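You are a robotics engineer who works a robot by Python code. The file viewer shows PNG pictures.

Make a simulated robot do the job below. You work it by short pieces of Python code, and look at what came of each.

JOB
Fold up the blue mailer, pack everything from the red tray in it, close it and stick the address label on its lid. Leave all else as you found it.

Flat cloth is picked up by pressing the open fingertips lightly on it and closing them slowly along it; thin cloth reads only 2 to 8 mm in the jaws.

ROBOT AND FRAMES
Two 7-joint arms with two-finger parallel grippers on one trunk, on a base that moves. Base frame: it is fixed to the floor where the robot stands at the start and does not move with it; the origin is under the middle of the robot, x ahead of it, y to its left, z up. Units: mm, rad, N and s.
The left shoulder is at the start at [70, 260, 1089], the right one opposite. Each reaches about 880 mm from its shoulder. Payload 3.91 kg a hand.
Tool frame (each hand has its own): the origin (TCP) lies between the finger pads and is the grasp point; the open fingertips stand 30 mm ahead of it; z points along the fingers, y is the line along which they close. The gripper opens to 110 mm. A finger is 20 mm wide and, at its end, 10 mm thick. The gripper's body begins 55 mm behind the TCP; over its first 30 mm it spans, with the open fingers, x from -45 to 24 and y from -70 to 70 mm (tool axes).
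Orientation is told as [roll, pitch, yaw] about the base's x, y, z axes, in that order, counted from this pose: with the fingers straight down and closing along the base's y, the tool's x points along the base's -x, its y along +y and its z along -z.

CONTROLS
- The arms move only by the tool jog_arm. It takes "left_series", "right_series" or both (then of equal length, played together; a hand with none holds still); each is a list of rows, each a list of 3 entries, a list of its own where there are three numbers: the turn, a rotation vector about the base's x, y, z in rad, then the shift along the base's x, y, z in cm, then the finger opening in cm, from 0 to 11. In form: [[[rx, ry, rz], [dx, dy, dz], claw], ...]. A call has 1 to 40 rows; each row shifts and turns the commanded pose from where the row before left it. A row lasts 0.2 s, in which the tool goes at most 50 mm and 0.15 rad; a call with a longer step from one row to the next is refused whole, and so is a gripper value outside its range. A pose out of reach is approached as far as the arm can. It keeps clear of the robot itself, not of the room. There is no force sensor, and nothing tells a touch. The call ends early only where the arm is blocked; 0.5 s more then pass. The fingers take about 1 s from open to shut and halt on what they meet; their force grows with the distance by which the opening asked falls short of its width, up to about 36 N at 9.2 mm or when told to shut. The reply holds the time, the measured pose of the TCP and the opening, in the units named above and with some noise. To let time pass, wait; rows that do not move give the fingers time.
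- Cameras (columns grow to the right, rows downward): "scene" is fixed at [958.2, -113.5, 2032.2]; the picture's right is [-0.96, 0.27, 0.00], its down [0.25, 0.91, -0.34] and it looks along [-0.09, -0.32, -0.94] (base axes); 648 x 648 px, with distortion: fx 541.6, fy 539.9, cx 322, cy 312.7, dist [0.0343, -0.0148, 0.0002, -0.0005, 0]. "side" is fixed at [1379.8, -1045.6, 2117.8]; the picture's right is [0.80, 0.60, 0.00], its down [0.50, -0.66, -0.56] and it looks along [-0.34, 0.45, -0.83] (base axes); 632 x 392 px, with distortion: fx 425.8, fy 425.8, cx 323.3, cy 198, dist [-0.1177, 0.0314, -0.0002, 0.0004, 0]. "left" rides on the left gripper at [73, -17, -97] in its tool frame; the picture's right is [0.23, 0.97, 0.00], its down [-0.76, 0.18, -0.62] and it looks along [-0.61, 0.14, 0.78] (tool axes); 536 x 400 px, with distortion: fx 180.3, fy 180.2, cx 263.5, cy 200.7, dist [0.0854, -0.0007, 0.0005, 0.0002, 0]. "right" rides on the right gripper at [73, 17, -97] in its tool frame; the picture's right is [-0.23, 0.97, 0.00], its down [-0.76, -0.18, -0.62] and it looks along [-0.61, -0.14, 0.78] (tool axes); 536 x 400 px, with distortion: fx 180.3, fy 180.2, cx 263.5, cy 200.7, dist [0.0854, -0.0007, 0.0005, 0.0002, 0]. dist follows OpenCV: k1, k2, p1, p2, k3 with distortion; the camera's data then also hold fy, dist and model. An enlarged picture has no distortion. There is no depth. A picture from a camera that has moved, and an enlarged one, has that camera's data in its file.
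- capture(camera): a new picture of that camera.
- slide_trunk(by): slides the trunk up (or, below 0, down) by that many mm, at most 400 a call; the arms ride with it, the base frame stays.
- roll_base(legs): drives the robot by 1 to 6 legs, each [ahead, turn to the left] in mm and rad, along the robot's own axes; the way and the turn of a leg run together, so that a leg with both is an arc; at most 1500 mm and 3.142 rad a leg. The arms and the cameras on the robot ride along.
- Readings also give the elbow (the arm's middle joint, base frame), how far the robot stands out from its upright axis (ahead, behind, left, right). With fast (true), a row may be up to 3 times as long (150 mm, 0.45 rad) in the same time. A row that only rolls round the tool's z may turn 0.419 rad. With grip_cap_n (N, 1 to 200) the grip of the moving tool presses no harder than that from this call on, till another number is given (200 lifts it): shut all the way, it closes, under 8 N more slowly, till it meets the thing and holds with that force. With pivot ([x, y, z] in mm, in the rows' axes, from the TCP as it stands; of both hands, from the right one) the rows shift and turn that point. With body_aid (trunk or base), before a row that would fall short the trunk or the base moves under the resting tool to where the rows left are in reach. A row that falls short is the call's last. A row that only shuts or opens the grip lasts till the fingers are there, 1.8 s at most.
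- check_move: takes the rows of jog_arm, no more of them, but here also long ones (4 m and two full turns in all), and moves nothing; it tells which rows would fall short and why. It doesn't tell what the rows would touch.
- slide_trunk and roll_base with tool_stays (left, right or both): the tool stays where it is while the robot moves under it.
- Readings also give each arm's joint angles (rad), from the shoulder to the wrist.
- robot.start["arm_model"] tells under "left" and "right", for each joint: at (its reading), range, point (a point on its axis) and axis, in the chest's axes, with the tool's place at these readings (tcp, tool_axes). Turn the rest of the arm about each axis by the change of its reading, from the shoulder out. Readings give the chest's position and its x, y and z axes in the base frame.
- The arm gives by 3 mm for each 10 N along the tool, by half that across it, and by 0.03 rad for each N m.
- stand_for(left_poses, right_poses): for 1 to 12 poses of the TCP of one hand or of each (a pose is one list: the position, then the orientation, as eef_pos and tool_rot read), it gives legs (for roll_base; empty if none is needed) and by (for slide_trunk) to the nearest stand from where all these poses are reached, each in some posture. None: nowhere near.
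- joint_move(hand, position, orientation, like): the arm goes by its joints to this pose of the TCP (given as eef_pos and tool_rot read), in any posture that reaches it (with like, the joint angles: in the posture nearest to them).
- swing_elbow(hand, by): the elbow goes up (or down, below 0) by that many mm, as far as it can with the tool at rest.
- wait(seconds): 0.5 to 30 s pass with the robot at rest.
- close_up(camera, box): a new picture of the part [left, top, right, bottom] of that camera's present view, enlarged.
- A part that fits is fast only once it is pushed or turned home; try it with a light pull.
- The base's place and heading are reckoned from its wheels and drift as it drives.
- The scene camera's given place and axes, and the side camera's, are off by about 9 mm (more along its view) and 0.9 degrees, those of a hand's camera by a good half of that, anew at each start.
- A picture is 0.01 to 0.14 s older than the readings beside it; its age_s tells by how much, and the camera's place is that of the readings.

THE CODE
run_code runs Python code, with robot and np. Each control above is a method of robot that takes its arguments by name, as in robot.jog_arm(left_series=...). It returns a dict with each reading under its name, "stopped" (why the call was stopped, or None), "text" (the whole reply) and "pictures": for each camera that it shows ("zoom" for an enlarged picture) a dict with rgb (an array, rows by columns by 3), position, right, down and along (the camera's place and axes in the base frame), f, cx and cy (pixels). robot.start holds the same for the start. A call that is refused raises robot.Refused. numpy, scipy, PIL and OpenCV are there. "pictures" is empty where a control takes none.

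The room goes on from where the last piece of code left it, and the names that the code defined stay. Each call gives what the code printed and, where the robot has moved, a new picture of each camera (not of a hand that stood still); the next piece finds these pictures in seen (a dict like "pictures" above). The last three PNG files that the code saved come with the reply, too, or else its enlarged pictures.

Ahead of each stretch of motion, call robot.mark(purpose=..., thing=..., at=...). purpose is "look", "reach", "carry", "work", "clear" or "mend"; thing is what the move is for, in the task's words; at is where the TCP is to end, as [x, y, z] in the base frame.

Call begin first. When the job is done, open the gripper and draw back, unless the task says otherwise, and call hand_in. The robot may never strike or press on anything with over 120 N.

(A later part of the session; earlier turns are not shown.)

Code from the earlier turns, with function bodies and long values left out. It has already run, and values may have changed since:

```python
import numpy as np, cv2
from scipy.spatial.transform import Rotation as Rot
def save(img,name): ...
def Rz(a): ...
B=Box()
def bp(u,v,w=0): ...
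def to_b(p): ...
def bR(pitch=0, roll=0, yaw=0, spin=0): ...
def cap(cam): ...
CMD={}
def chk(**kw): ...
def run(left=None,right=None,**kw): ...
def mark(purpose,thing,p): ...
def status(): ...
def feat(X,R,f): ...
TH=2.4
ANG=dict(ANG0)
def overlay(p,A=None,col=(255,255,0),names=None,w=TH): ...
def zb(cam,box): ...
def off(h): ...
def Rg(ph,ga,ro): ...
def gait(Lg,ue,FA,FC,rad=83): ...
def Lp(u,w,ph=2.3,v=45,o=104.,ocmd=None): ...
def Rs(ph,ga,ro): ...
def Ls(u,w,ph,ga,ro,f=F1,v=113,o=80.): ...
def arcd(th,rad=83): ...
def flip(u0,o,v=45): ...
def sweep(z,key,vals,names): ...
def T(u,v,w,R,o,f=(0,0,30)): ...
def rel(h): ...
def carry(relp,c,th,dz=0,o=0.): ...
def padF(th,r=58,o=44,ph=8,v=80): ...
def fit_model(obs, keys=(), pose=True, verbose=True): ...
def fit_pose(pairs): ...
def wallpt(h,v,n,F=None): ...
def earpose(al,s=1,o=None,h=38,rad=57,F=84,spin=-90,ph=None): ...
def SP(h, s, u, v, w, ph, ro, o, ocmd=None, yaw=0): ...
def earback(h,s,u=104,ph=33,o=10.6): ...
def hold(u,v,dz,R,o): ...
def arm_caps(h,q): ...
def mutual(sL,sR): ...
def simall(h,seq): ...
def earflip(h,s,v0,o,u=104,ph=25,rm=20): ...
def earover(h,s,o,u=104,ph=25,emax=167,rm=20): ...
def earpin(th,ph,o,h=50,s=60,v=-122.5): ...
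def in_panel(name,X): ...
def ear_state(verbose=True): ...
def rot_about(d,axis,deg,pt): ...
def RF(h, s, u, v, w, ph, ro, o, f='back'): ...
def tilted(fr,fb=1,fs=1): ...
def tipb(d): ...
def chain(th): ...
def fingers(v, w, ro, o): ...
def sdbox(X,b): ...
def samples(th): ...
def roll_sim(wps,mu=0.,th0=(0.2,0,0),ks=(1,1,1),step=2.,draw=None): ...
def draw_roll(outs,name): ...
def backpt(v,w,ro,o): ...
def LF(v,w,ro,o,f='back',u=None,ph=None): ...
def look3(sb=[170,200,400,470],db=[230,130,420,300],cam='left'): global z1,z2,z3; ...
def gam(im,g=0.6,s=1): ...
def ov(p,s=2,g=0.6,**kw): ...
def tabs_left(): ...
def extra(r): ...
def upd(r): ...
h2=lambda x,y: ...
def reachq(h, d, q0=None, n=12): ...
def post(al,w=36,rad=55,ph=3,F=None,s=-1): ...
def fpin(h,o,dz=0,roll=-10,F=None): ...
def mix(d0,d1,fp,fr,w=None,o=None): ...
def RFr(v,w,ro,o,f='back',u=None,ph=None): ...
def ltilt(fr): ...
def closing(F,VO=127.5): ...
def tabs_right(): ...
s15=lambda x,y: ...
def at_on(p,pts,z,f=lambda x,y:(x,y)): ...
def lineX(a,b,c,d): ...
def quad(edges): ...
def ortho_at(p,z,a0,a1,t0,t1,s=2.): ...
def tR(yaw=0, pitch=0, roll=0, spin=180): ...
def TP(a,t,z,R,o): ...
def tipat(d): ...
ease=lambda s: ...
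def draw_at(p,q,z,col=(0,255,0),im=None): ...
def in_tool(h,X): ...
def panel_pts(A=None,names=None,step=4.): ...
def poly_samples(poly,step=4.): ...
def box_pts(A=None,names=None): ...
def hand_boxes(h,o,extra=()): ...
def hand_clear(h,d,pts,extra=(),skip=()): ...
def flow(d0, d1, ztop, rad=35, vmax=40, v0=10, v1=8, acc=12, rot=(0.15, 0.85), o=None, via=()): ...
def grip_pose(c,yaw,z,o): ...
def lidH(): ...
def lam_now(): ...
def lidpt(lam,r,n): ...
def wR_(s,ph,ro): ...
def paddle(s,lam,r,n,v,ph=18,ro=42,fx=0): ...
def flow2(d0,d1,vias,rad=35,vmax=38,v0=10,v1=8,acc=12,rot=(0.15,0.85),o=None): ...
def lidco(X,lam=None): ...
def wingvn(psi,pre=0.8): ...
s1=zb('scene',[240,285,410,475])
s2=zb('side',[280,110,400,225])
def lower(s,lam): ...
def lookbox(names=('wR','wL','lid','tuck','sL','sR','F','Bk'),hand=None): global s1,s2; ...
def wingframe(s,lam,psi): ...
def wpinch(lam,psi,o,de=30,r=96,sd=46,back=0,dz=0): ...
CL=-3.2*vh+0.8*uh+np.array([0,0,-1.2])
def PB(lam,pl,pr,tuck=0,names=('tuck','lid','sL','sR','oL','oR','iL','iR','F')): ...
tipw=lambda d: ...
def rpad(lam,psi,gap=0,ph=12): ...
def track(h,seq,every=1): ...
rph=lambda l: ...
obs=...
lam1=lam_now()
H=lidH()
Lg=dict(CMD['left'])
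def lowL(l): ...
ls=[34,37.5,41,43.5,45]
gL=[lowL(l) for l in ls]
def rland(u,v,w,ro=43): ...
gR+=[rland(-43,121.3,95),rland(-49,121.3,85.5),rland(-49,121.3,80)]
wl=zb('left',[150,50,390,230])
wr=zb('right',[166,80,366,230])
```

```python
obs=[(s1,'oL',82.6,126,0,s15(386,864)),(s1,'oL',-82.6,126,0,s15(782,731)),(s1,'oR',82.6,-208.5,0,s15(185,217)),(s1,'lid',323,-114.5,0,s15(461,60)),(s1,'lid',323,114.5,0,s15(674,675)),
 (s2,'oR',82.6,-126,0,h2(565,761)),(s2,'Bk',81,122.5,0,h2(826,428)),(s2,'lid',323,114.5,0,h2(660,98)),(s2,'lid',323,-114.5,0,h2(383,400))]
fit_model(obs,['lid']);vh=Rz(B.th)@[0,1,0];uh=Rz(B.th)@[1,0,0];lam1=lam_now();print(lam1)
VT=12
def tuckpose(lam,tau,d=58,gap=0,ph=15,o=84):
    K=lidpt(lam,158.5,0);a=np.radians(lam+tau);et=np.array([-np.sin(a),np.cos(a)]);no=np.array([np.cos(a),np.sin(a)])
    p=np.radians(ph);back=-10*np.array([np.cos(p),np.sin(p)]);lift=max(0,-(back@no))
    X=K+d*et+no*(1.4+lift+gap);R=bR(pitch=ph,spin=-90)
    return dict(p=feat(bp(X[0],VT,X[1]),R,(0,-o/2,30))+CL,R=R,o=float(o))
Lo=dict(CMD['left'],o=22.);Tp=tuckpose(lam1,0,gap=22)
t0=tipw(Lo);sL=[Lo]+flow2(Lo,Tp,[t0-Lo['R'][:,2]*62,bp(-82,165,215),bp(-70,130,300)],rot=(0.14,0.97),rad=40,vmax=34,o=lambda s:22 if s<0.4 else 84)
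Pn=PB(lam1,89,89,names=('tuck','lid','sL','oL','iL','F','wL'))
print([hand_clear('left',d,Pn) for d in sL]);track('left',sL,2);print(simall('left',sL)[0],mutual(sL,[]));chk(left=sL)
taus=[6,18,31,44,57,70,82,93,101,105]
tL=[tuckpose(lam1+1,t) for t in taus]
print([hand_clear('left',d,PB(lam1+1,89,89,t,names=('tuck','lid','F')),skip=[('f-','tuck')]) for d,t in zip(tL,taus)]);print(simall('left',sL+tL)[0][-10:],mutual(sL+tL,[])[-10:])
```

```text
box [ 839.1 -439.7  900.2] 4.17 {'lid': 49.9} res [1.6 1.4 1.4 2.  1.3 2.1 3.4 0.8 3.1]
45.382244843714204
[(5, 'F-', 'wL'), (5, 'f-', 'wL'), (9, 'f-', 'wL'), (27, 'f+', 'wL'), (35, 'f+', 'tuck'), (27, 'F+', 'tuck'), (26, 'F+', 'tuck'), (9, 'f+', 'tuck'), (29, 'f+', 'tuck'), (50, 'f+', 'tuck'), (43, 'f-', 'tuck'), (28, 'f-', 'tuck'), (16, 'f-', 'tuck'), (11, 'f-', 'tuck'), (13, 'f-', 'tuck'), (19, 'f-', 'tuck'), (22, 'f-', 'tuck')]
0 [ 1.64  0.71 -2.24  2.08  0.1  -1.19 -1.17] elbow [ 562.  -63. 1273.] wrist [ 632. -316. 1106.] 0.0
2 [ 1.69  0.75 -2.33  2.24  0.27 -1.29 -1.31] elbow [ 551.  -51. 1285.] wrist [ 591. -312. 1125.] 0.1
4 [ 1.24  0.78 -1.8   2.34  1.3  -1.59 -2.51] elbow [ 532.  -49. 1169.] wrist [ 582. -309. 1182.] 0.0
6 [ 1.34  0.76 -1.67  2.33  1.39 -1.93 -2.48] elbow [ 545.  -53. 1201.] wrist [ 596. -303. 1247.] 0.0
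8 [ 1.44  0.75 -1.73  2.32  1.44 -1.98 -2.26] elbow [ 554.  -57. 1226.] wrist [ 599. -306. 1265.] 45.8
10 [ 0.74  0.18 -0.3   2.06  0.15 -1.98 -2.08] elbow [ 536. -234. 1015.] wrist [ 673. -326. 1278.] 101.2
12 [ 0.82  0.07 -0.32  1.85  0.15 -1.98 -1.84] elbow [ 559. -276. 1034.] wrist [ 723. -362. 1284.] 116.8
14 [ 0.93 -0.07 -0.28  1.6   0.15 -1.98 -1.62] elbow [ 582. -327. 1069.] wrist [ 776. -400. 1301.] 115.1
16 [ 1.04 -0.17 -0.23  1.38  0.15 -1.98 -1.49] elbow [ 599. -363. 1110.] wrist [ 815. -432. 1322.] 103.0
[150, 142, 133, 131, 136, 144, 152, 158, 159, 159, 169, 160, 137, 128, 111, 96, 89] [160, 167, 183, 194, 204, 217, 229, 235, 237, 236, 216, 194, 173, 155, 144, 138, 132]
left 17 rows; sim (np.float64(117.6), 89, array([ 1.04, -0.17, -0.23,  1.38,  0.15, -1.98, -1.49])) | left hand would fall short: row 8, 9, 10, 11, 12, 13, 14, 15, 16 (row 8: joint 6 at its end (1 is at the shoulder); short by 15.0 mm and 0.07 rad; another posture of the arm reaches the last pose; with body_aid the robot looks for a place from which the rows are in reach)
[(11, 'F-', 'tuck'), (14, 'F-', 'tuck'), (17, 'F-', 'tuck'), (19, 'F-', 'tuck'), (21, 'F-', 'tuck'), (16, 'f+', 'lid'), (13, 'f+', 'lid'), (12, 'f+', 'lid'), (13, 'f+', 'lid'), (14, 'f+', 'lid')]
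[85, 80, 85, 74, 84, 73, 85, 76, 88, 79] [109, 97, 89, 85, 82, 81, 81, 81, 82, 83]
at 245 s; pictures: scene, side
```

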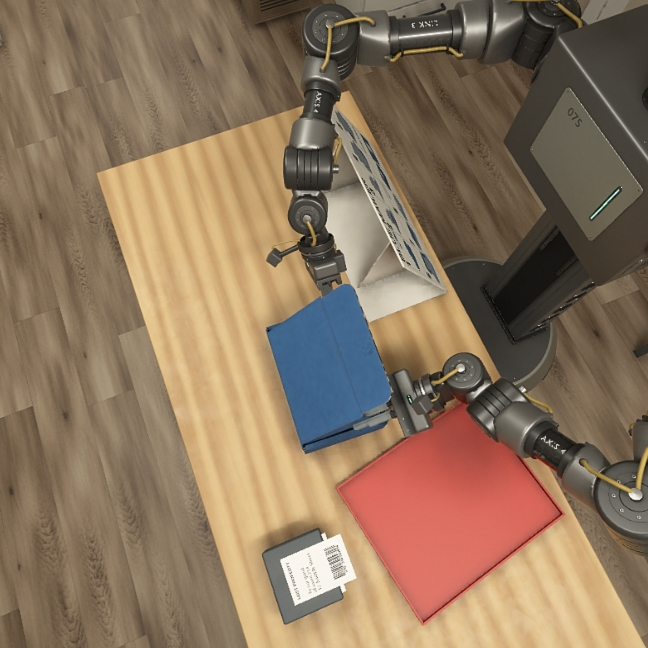

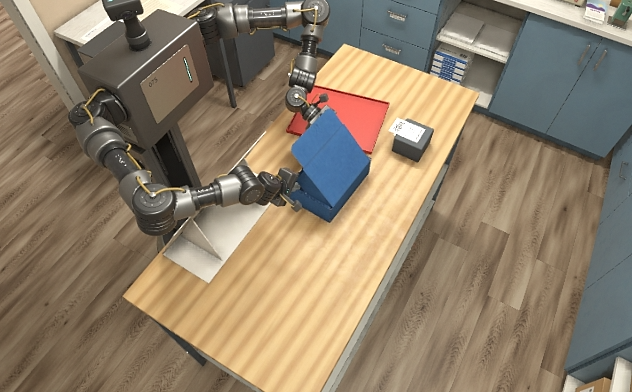

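```python
print(status())
```

```text
left tip(box) [-13.  113.5 121.7] meas-cmd [-0.1  2.   1.1] [ 0.002 -0.004 -0.006] open 2.2 q [ 1.65  0.71 -2.26  2.09  0.13 -1.19 -1.2 ] card 151
right tip(box) [ -50.8 -112.8   90.4] meas-cmd [-1.  -1.1  3.5] [ 0.005 -0.001 -0.001] open 0.0 q [ 1.55  0.43 -1.77  1.56 -0.64  0.23 -0.27] card 29
t 245.4 chest [272.9, -523.4, 1269.9]
None
at 245 s; pictures: none, as the robot has not moved
```

```python
print(ANG, CL, VT)
print([ (j['range']) for j in robot.start['arm_model']['left']['joints']] if 'joints' in robot.start['arm_model']['left'] else robot.start['arm_model']['left'])
lookbox()
```

```text
{'F': 86.77942839150664, 'Bk': 85.51153658511245, 'eFL': 90, 'eFR': 90, 'eBL': 90, 'eBR': 90, 'oL': 90, 'oR': 90, 'sL': 90, 'sR': 90, 'iL': 90, 'iR': 90, 'lid': 49.870708258601766, 'wL': 92.94634992051606, 'wR': 89, 'tuck': 0} [ 0.965 -3.154 -1.2  ] 12
{'at': [2.2698, -0.28833, -2.41152, 0.77405, -1.45578, 1.18455, 2.38621], 'range': [[-1.15192, 2.96706], [-0.40143, 2.56563], [-2.56563, 2.56563], [0.03491, 2.51327], [-1.46608, 1.46608], [-2.00713, 2.00713], [-3.00197, 3.00197]], 'point': [[69.8, 188.0, 0.0], [69.8, 260.4, 0.0], [153.1, 228.1, 70.1], [357.9, 133.0, 212.1], [542.4, -9.9, 230.9], [594.7, 39.3, 201.7], [594.7, 39.3, 146.7]], 'axis': [[0.0, -1.0, 0.0002], [-0.6436, 0.0002, 0.7654], [-0.7338, 0.2842, -0.6171], [0.5914, 0.7142, -0.3743], [-0.2739, -0.2586, -0.9263], [-0.6855, 0.728, -0.0006], [-0.0005, 0.0004, 1.0]], 'slides': [False, False, False, False, False, False, False], 'tcp': [594.8, 39.2, 11.7], 'tool_axes': [[-1.0, 0.0001, -0.0005], [0.0001, 1.0, -0.0004], [0.0005, -0.0004, -1.0]]}
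at 245 s; pictures: a.png, b.png
```

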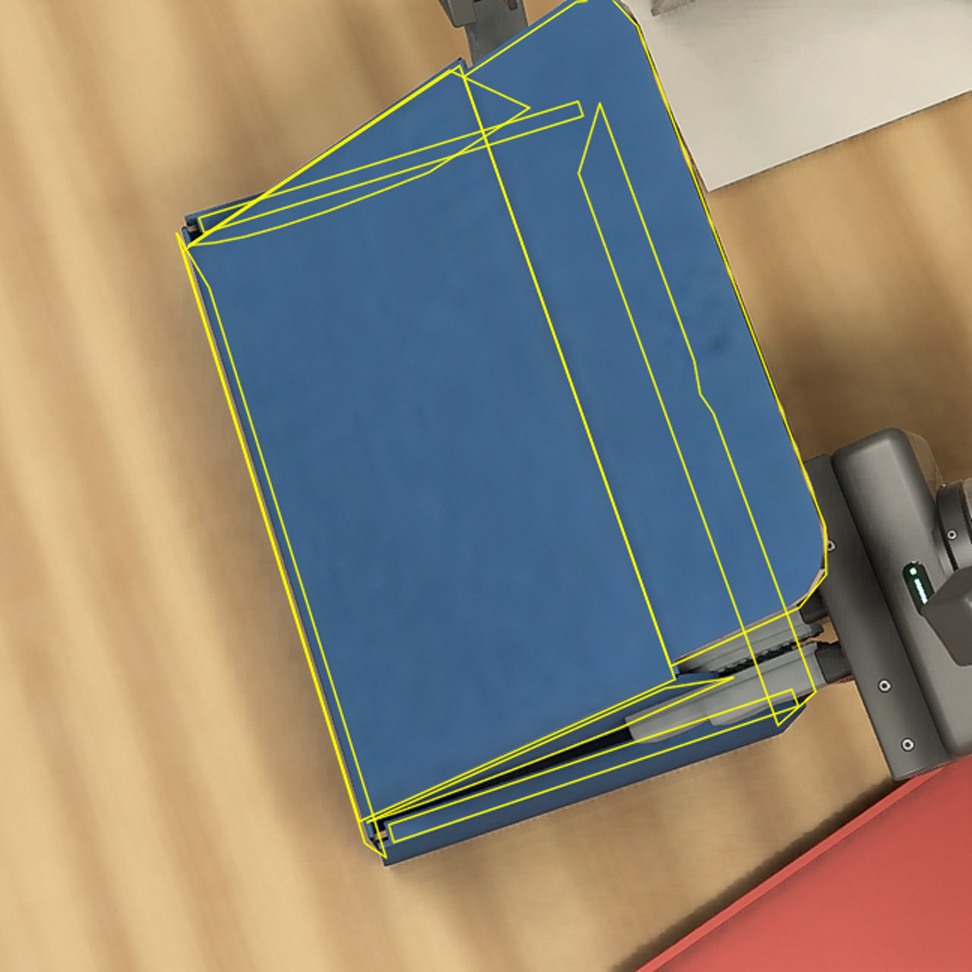

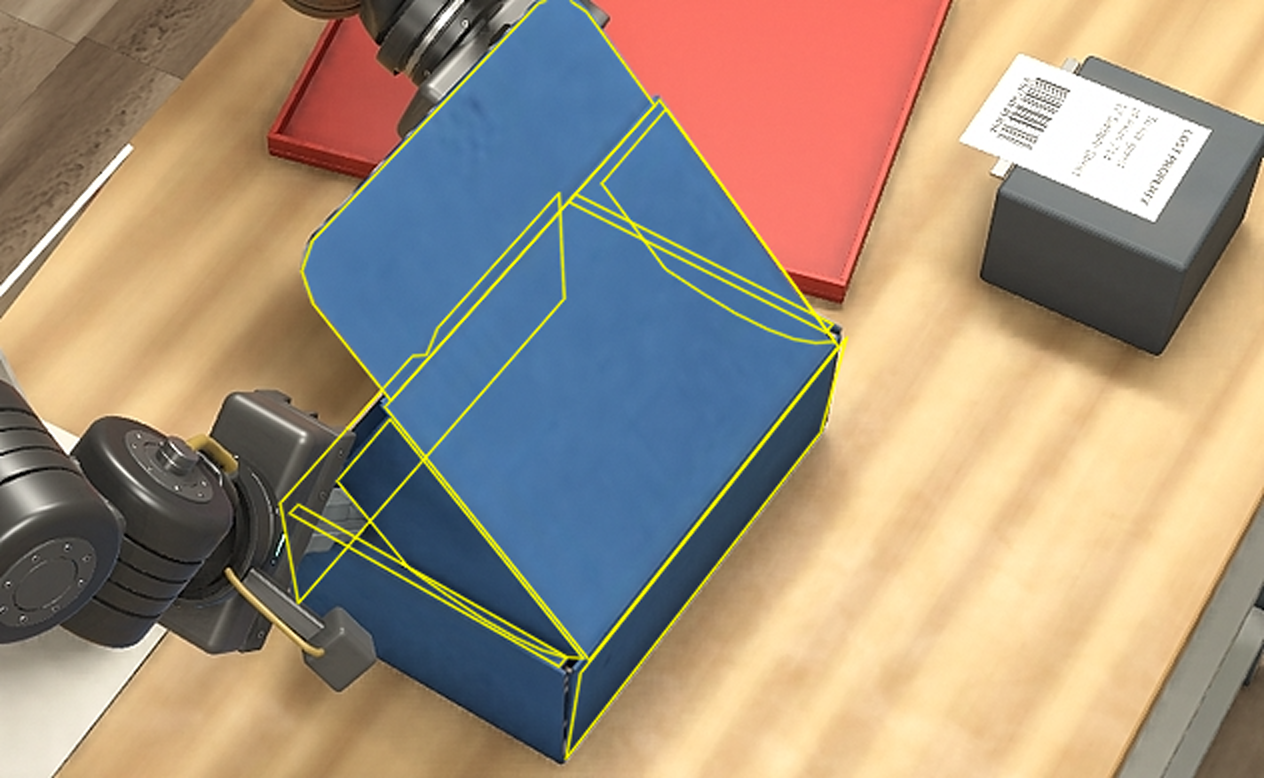

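```python
p1=cap('scene');p2=cap('left');p3=cap('side')
save(cv2.resize(p1['rgb'],None,fx=1.6,fy=1.6,interpolation=cv2.INTER_CUBIC),'a.png')
save(cv2.resize(p2['rgb'],None,fx=2,fy=2,interpolation=cv2.INTER_CUBIC),'b.png')
save(cv2.resize(p3['rgb'],None,fx=2,fy=2,interpolation=cv2.INTER_CUBIC),'c.png')
```

```text
at 245 s; pictures: a.png, b.png, c.png
```

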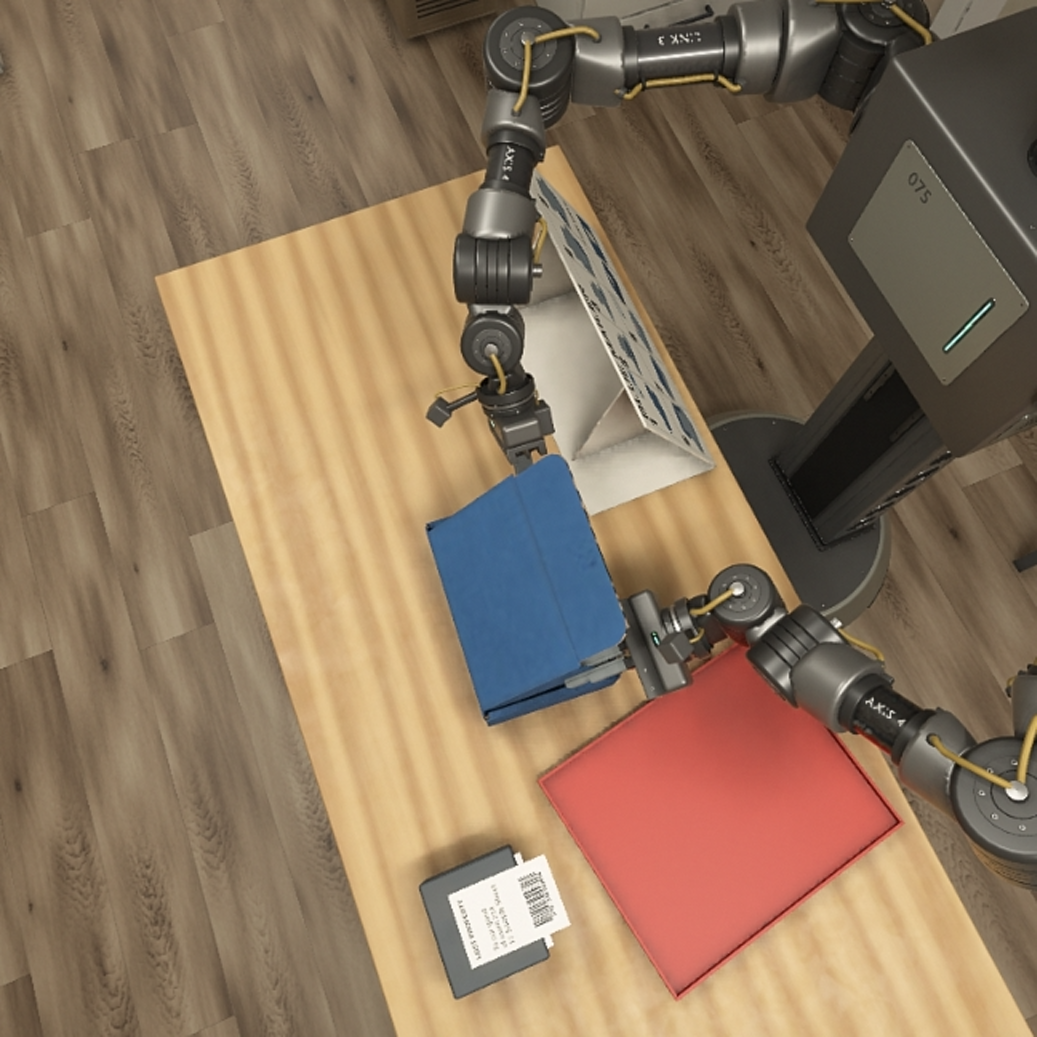

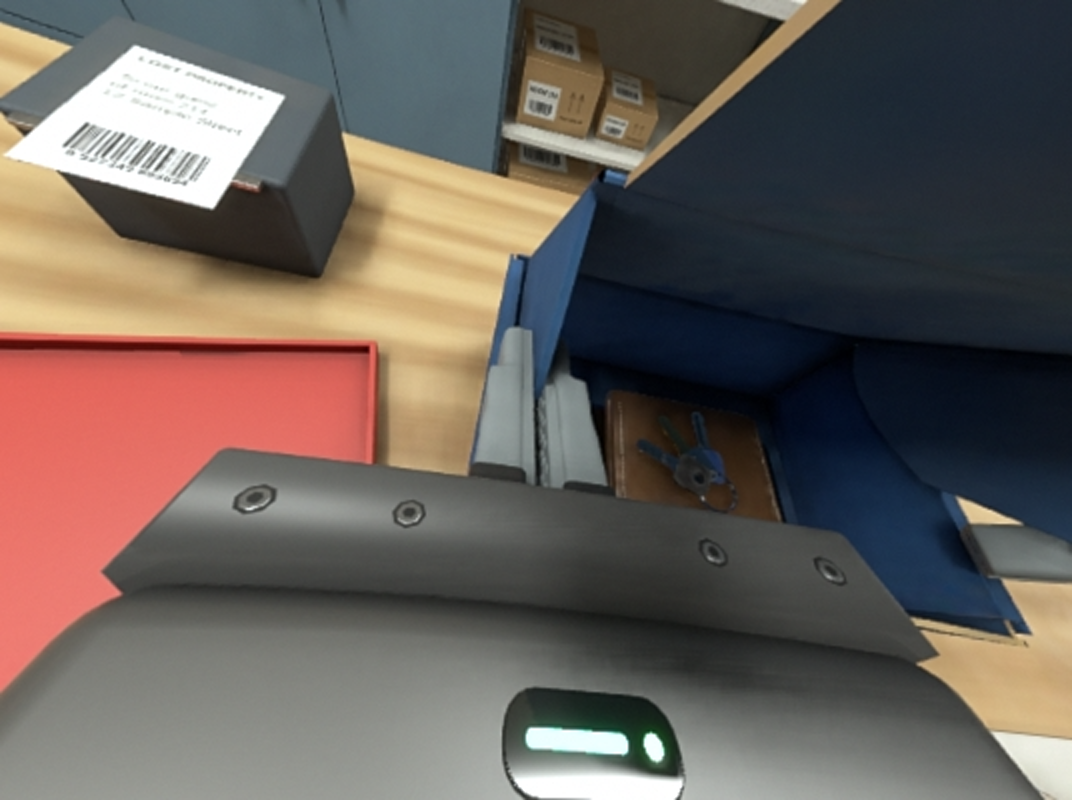

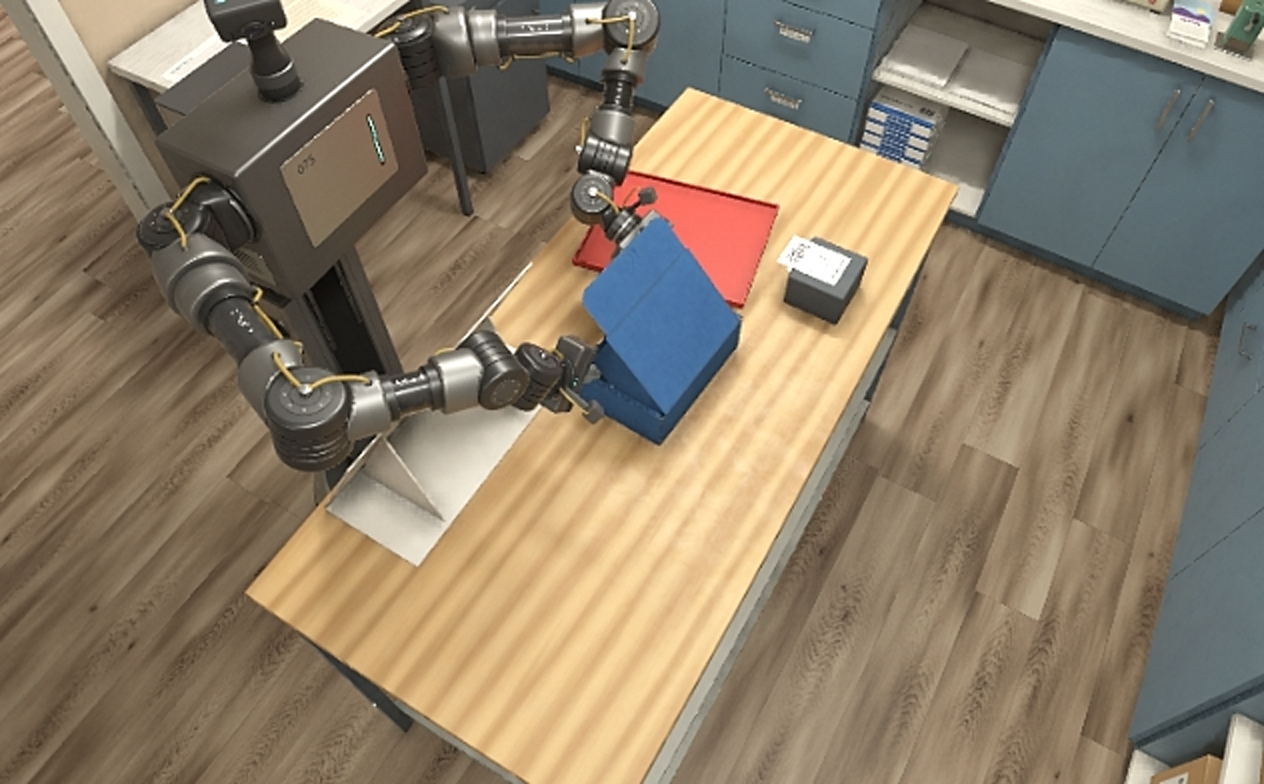

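```python
lam1=lam_now()
pts=PB(lam1,ANG['wL'],ANG['wR'])
d0=dict(CMD['left'])
t0=tipb(d0);print(t0)
print(Rz(B.th).T@d0['R'])
def slerpR(R0,R1,f): return Rot.from_rotvec(Rot.from_matrix(R1@R0.T).as_rotvec()*f).as_matrix()@R0
def spline(keys,step=30,rstep=0.13,v0=10,v1=8,acc=12):
    # keys: list of pose dicts; smooth path through them (tip position, rotation, opening)
    from scipy.interpolate import PchipInterpolator as PC
    from scipy.spatial.transform import RotationSpline
    X=np.array([tipw(k) for k in keys]);Rs=Rot.from_matrix([k['R'] for k in keys])
    seg=[max(np.linalg.norm(X[i+1]-X[i])/step,(Rs[i+1]*Rs[i].inv()).magnitude()/rstep,0.3) for i in range(len(keys)-1)]
    S=np.r_[0,np.cumsum(seg)];fx=PC(S,X);fo=PC(S,[k['o'] for k in keys]);fr=RotationSpline(S,Rs)
    ss=np.linspace(0,S[-1],600);P=fx(ss);RR=fr(ss)
    pp=P-RR.as_matrix()[:,:,2]*30
    dl=np.maximum(np.linalg.norm(np.diff(P,axis=0),axis=1),np.linalg.norm(np.diff(pp,axis=0),axis=1));da=(RR[1:]*RR[:-1].inv()).magnitude()
    eq=np.maximum(dl,da*step/rstep);Lc=np.r_[0,np.cumsum(eq)];L=Lc[-1]
    v=np.minimum(np.minimum(np.sqrt(v0**2+2*acc*Lc),np.sqrt(v1**2+2*acc*(L-Lc))),step)
    tt=np.r_[0,np.cumsum(eq/v[1:])];n=int(np.ceil(tt[-1]));out=[]
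    for i in range(1,n+1):
        s=np.interp(tt[-1]*i/n,tt,ss);R=fr(s).as_matrix();out.append(dict(p=fx(s)-R[:,2]*30,R=R,o=float(fo(s))))
    return out
Tp=tuckpose(lam1,0,gap=22)
print(tipb(Tp))
def K(u,v,w,o,**kw): return T(u,v,w,bR(**kw),o)
keys=[dict(d0,o=26),K(-36,114,131,26,pitch=66,yaw=-12,spin=180),K(-62,122,142,26,pitch=62,yaw=-25,spin=180),K(-72,165,165,40,pitch=50,yaw=-35,spin=190),
      K(-60,185,235,70,pitch=30,yaw=-25,spin=225),K(-35,120,300,84,pitch=18,yaw=-8,spin=255),Tp]
sL=spline(keys,step=38)
print(len(sL));track('left',sL)
print([hand_clear('left',dict(d,p=d['p']-CL),pts) for d in sL])
```

```text
[-13.1 111.7 120.5]
[[ 0.388  0.023  0.921]
 [ 0.03  -0.999  0.012]
 [ 0.921  0.023 -0.388]]
[ -2.8   8.8 269. ]
25
0 [ 1.67  0.73 -2.3   2.1   0.2  -1.13 -1.27] elbow [ 556.  -56. 1280.] wrist [ 628. -304. 1109.] 0.0
1 [ 1.71  0.78 -2.36  2.13  0.29 -1.02 -1.38] elbow [ 543.  -41. 1287.] wrist [ 622. -285. 1115.] 0.0
2 [ 1.75  0.85 -2.4   2.15  0.3  -0.86 -1.47] elbow [ 523.  -22. 1295.] wrist [ 617. -260. 1123.] 0.0
3 [ 1.82  0.92 -2.44  2.16  0.24 -0.68 -1.5 ] elbow [ 502.   -4. 1307.] wrist [ 613. -234. 1134.] 0.0
4 [ 1.94  0.96 -2.48  2.15  0.09 -0.49 -1.42] elbow [ 482.    7. 1331.] wrist [ 620. -209. 1155.] 0.0
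5 [ 2.08  1.   -2.51  2.1  -0.08 -0.27 -1.29] elbow [ 461.   16. 1355.] wrist [ 635. -178. 1185.] 0.0
6 [ 2.18  0.98 -2.53  2.04 -0.21 -0.1  -1.15] elbow [ 456.   12. 1377.] wrist [ 652. -163. 1212.] 0.0
7 [ 2.23  0.94 -2.52  2.   -0.31  0.01 -1.01] elbow [ 459.    3. 1396.] wrist [ 666. -161. 1236.] 0.0
8 [ 2.27  0.91 -2.52  1.96 -0.39  0.08 -0.86] elbow [ 462.   -6. 1411.] wrist [ 676. -163. 1257.] 0.0
9 [ 2.31  0.88 -2.51  1.95 -0.46  0.11 -0.71] elbow [ 465.  -14. 1424.] wrist [ 682. -167. 1274.] 0.0
10 [ 2.33  0.84 -2.49  1.93 -0.52  0.13 -0.56] elbow [ 467.  -23. 1435.] wrist [ 686. -174. 1289.] 0.0
11 [ 2.35  0.81 -2.48  1.92 -0.57  0.14 -0.41] elbow [ 470.  -32. 1446.] wrist [ 690. -182. 1303.] 0.0
12 [ 2.37  0.77 -2.47  1.91 -0.63  0.15 -0.27] elbow [ 474.  -42. 1457.] wrist [ 693. -191. 1317.] 0.0
13 [ 2.38  0.74 -2.45  1.89 -0.68  0.18 -0.13] elbow [ 478.  -54. 1467.] wrist [ 698. -200. 1330.] 0.0
14 [ 2.4   0.69 -2.44  1.87 -0.73  0.21  0.01] elbow [ 482.  -67. 1478.] wrist [ 703. -212. 1344.] 0.0
15 [ 2.41  0.64 -2.42  1.83 -0.78  0.26  0.15] elbow [ 487.  -82. 1488.] wrist [ 710. -225. 1361.] 0.0
16 [ 2.41  0.59 -2.39  1.79 -0.83  0.31  0.29] elbow [ 493.  -99. 1498.] wrist [ 718. -241. 1377.] 0.0
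17 [ 2.41  0.54 -2.37  1.74 -0.87  0.36  0.42] elbow [ 500. -118. 1506.] wrist [ 727. -258. 1391.] 0.0
18 [ 2.4   0.48 -2.34  1.69 -0.91  0.41  0.55] elbow [ 508. -137. 1511.] wrist [ 735. -277. 1402.] 0.0
19 [ 2.38  0.43 -2.31  1.64 -0.95  0.45  0.68] elbow [ 518. -156. 1513.] wrist [ 744. -297. 1409.] 0.0
20 [ 2.36  0.37 -2.28  1.59 -0.98  0.46  0.82] elbow [ 530. -178. 1511.] wrist [ 752. -322. 1408.] 0.0
21 [ 2.31  0.29 -2.25  1.54 -1.01  0.47  0.97] elbow [ 546. -208. 1505.] wrist [ 762. -358. 1401.] 0.0
22 [ 2.27  0.21 -2.22  1.47 -1.02  0.48  1.09] elbow [ 560. -237. 1497.] wrist [ 771. -392. 1392.] 0.0
23 [ 2.24  0.16 -2.2   1.42 -1.04  0.48  1.16] elbow [ 569. -258. 1490.] wrist [ 777. -415. 1385.] 0.0
24 [ 2.22  0.13 -2.2   1.39 -1.05  0.49  1.19] elbow [ 573. -268. 1486.] wrist [ 780. -427. 1382.] 0.0
[(25, 'cam', 'tuck'), (34, 'f-', 'oL'), (40, 'f-', 'sL'), (45, 'f+', 'sL'), (53, 'f+', 'sL'), (59, 'f+', 'tuck'), (57, 'f+', 'tuck'), (50, 'f+', 'tuck'), (43, 'f+', 'tuck'), (38, 'f+', 'tuck'), (37, 'f+', 'tuck'), (35, 'f+', 'tuck'), (34, 'f+', 'tuck'), (37, 'f+', 'tuck'), (44, 'f+', 'tuck'), (54, 'f+', 'tuck'), (64, 'f+', 'tuck'), (75, 'f+', 'tuck'), (64, 'f-', 'tuck'), (52, 'f-', 'tuck'), (38, 'f-', 'tuck'), (26, 'f-', 'tuck'), (23, 'f-', 'tuck'), (22, 'f-', 'tuck'), (22, 'f-', 'tuck')]
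at 245 s; pictures: none, as the robot has not moved
```

```python
mark('clear','left wing of the mailer lid',d0['p'])
r=run(left=[dict(d0,o=26)])
status();lookbox()
p2=cap('left');save(cv2.resize(p2['rgb'],None,fx=2,fy=2,interpolation=cv2.INTER_CUBIC),'c.png')
```

```text
left tip(box) [-13.7 114.2 121.2] meas-cmd [-0.7  2.4  0.8] [-0.001  0.005  0.003] open 26.2 q [ 1.64  0.72 -2.22  2.09  0.06 -1.19 -1.15] card 152
right tip(box) [ -50.6 -112.8   89.1] meas-cmd [-0.8 -1.1  2.2] [ 0.005  0.    -0.001] open 0.0 q [ 1.55  0.42 -1.77  1.56 -0.64  0.23 -0.27] card 28
t 246.4 chest [273.0, -522.7, 1269.2]
at 246 s; pictures: scene, left, side, a.png, b.png, c.png
```

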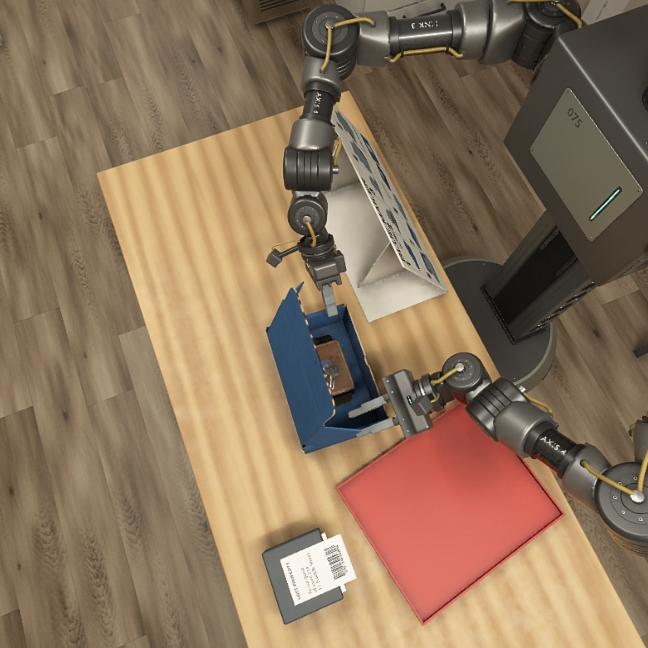

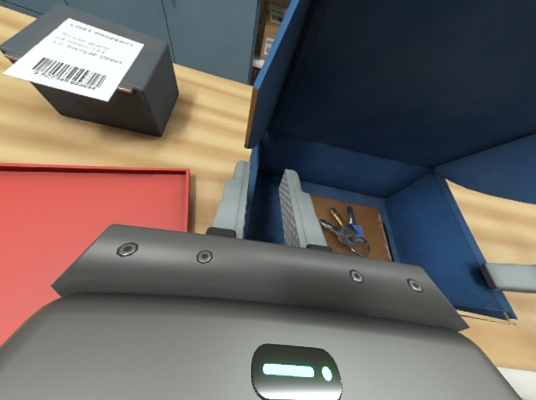

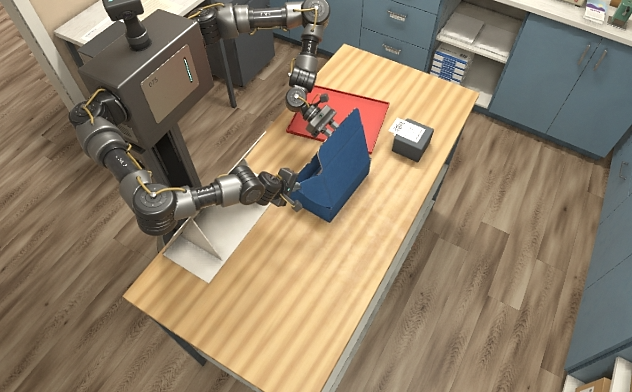

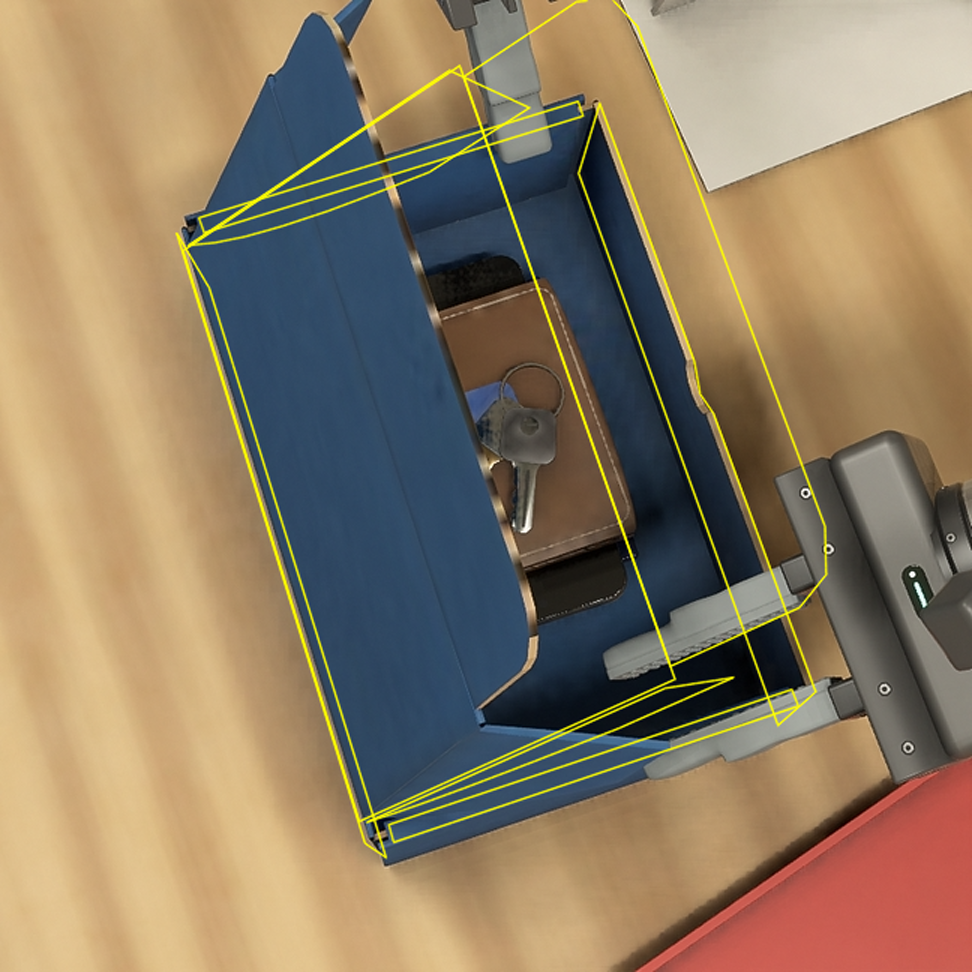

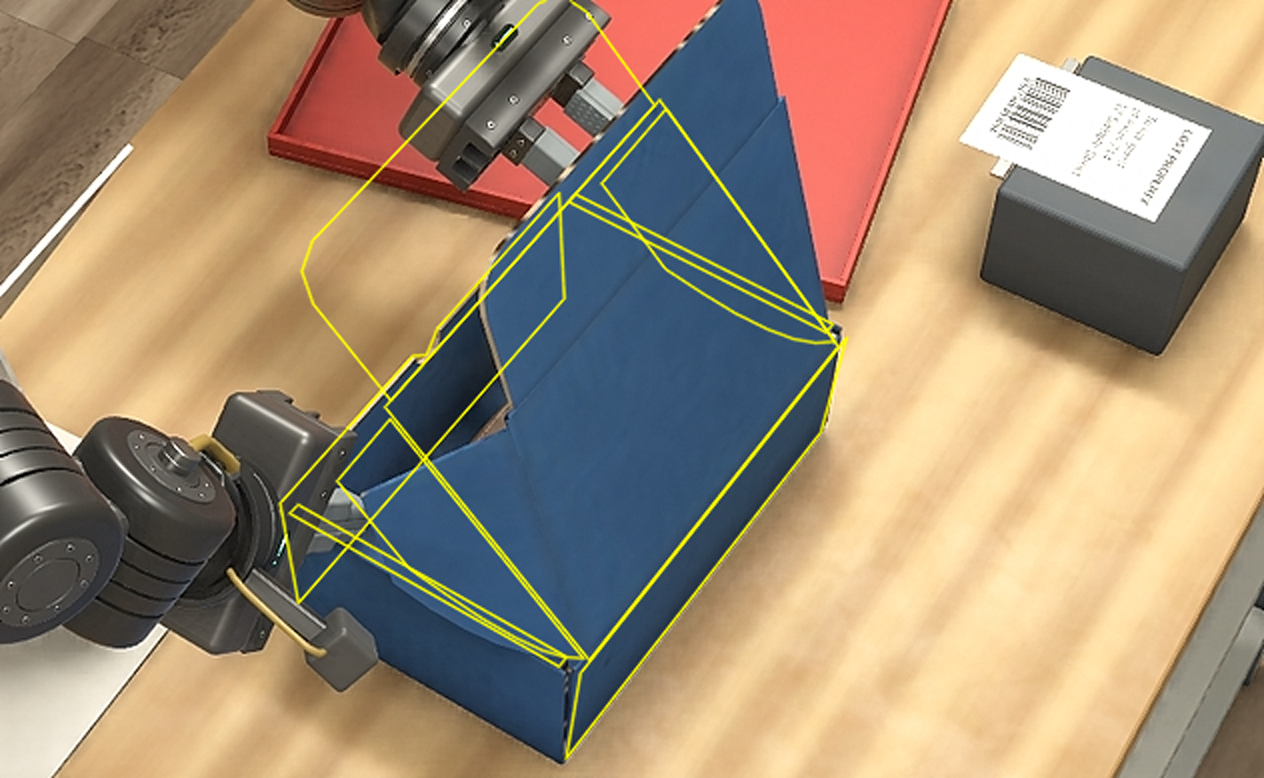

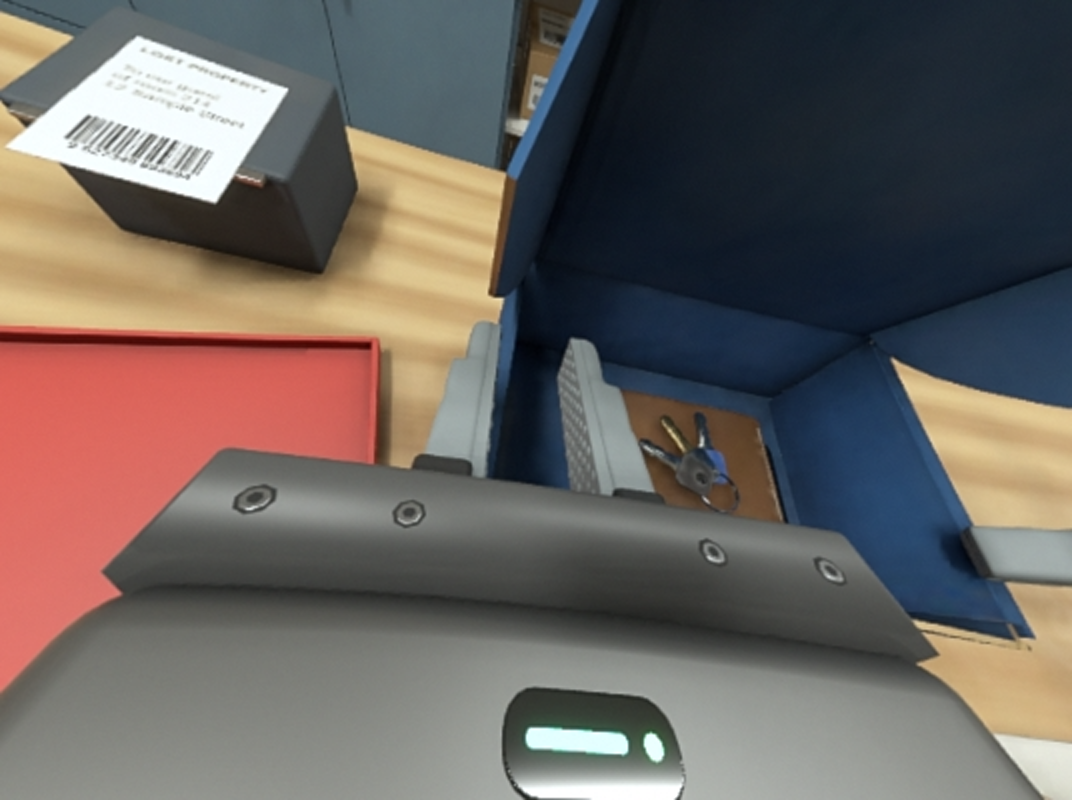

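```python
s1=zb('scene',[240,265,410,475]);save(cv2.resize(s1['rgb'],None,fx=1.5,fy=1.5,interpolation=cv2.INTER_CUBIC),'a.png')
s2=zb('side',[280,100,400,225]);save(cv2.resize(s2['rgb'],None,fx=2,fy=2,interpolation=cv2.INTER_CUBIC),'b.png')
s3=zb('left',[200,60,330,220]);save(cv2.resize(s3['rgb'],None,fx=2,fy=2,interpolation=cv2.INTER_CUBIC),'c.png')
print(s1['rgb'].shape,s2['rgb'].shape,s3['rgb'].shape)
```

```text
(648, 648, 3) (389, 632, 3) (396, 536, 3)
at 246 s; pictures: a.png, b.png, c.png
```

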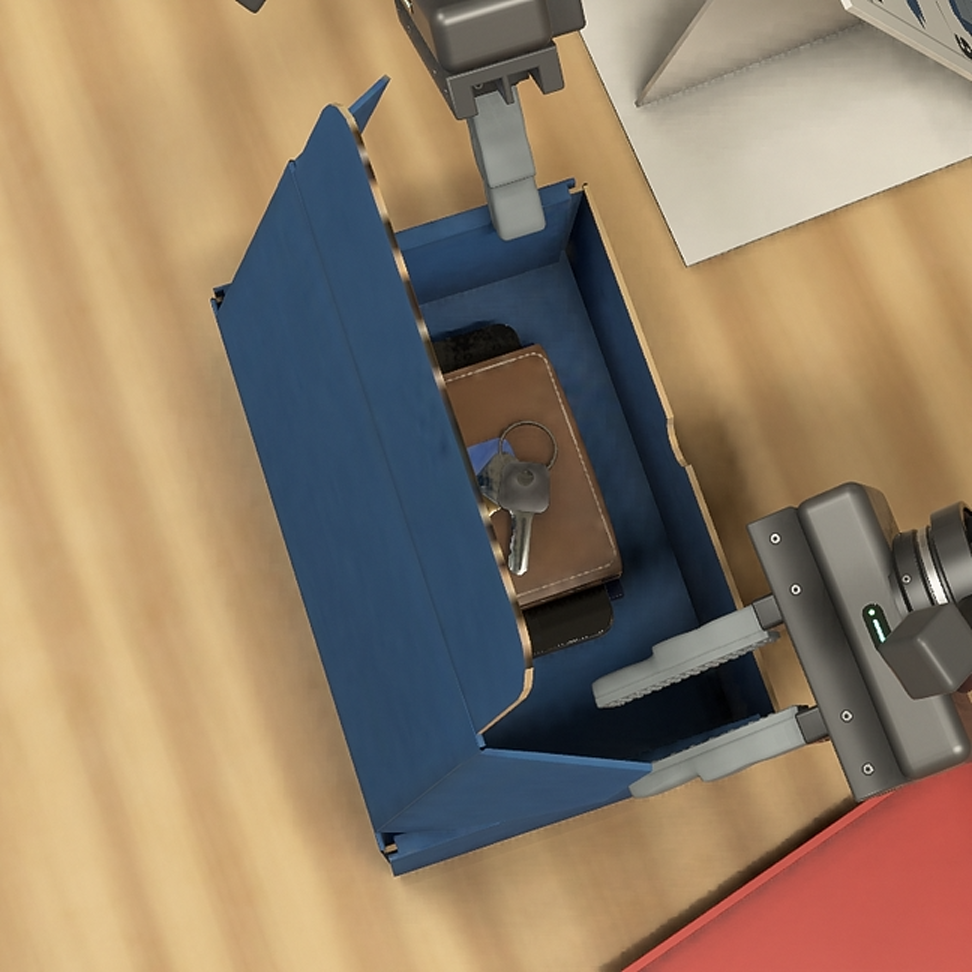

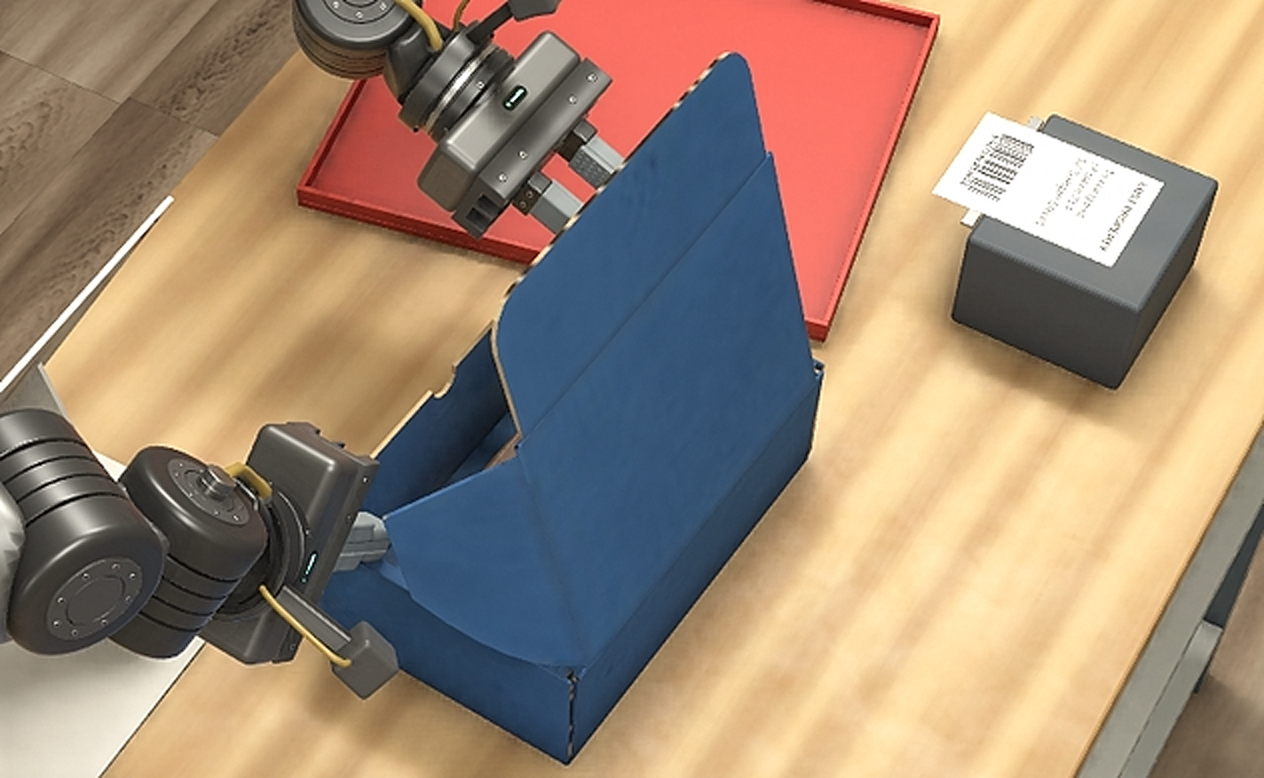

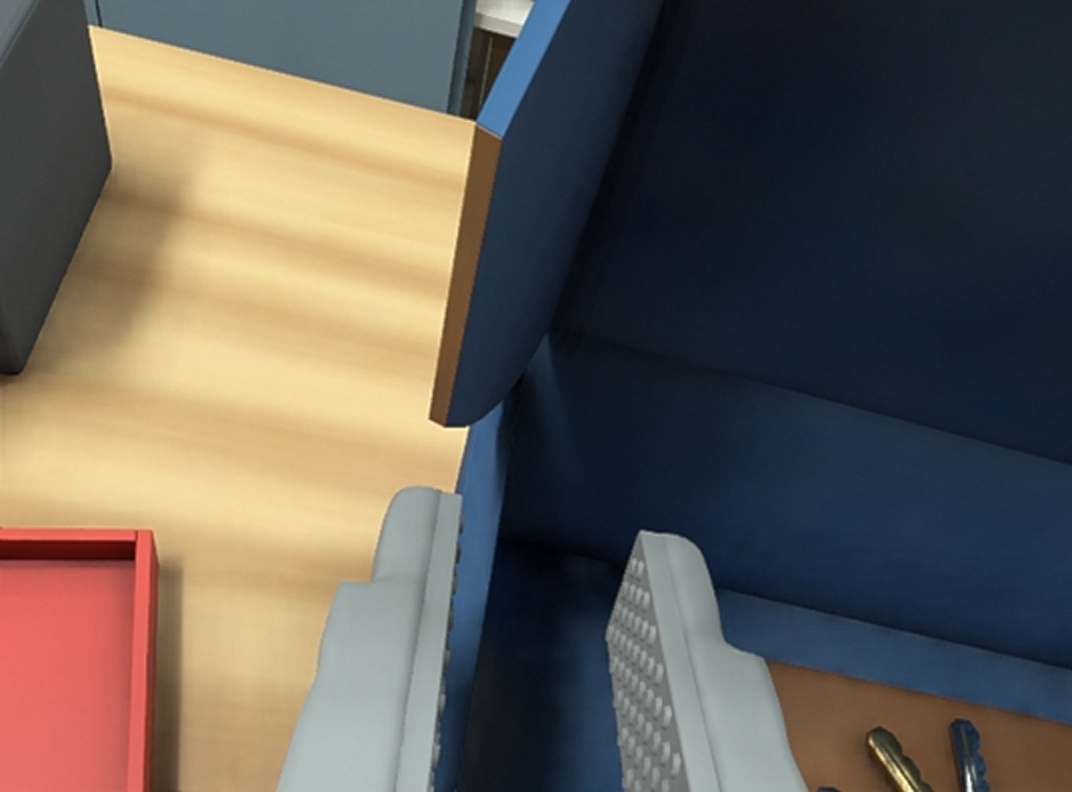

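```python
obs=[(s1,'oL',82.6,126,0,s15(395,876)),(s1,'oR',82.6,-208.5,0,s15(213,290)),(s1,'oR',-82.6,-208.5,0,s15(575,179)),(s1,'F',-164,-122.5,TH/2,s15(586,186)),(s1,'lid',323,-114.5,0,s15(290,162)),(s1,'lid',323,114.5,0,s15(476,742)),
 (s1,'wR',291,-188,TH/2,s15(387,77)),(s1,'wL',291,188,TH/2,s15(651,767)),(s1,'tuck',400,90,TH/2,s15(528,655)),(s1,'tuck',400,-90,TH/2,s15(356,128)),
 (s2,'oR',82.6,-126,0,h2(567,765)),(s2,'Bk',81,122.5,0,h2(809,451)),(s2,'lid',323,114.5,0,h2(773,153)),(s2,'lid',323,-114.5,0,h2(521,448)),(s2,'wR',291,-188,TH/2,h2(384,518)),(s2,'wR',234,-188,0,h2(407,588)),
 (s3,'wL',291,188,TH/2,h2(488,130)),(s3,'wL',234,188,TH/2,h2(438,421))]
fit_model(obs,['lid','wL','wR','tuck']);vh=Rz(B.th)@[0,1,0];uh=Rz(B.th)@[1,0,0];print(lam_now())
save(cv2.resize(overlay(s1,w=0,names=('wR','wL','lid','tuck','sL','sR','F','Bk')),None,fx=1.5,fy=1.5,interpolation=cv2.INTER_CUBIC),'a.png')
save(cv2.resize(overlay(s3,w=TH/2,names=('wL','lid','sL')),None,fx=2,fy=2,interpolation=cv2.INTER_CUBIC),'c.png')
```

```text
box [ 838.6 -439.5  900.2] 4.04 {'lid': 20.5, 'wL': 74.7, 'wR': 56.9, 'tuck': -0.8} res [1.4 2.5 1.6 1.  1.5 3.7 2.6 1.  8.8 2.9 0.7 5.6 1.1 0.4 1.1 6.4 0.7 0.8]
15.990933822863042
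at 246 s; pictures: a.png, c.png
```

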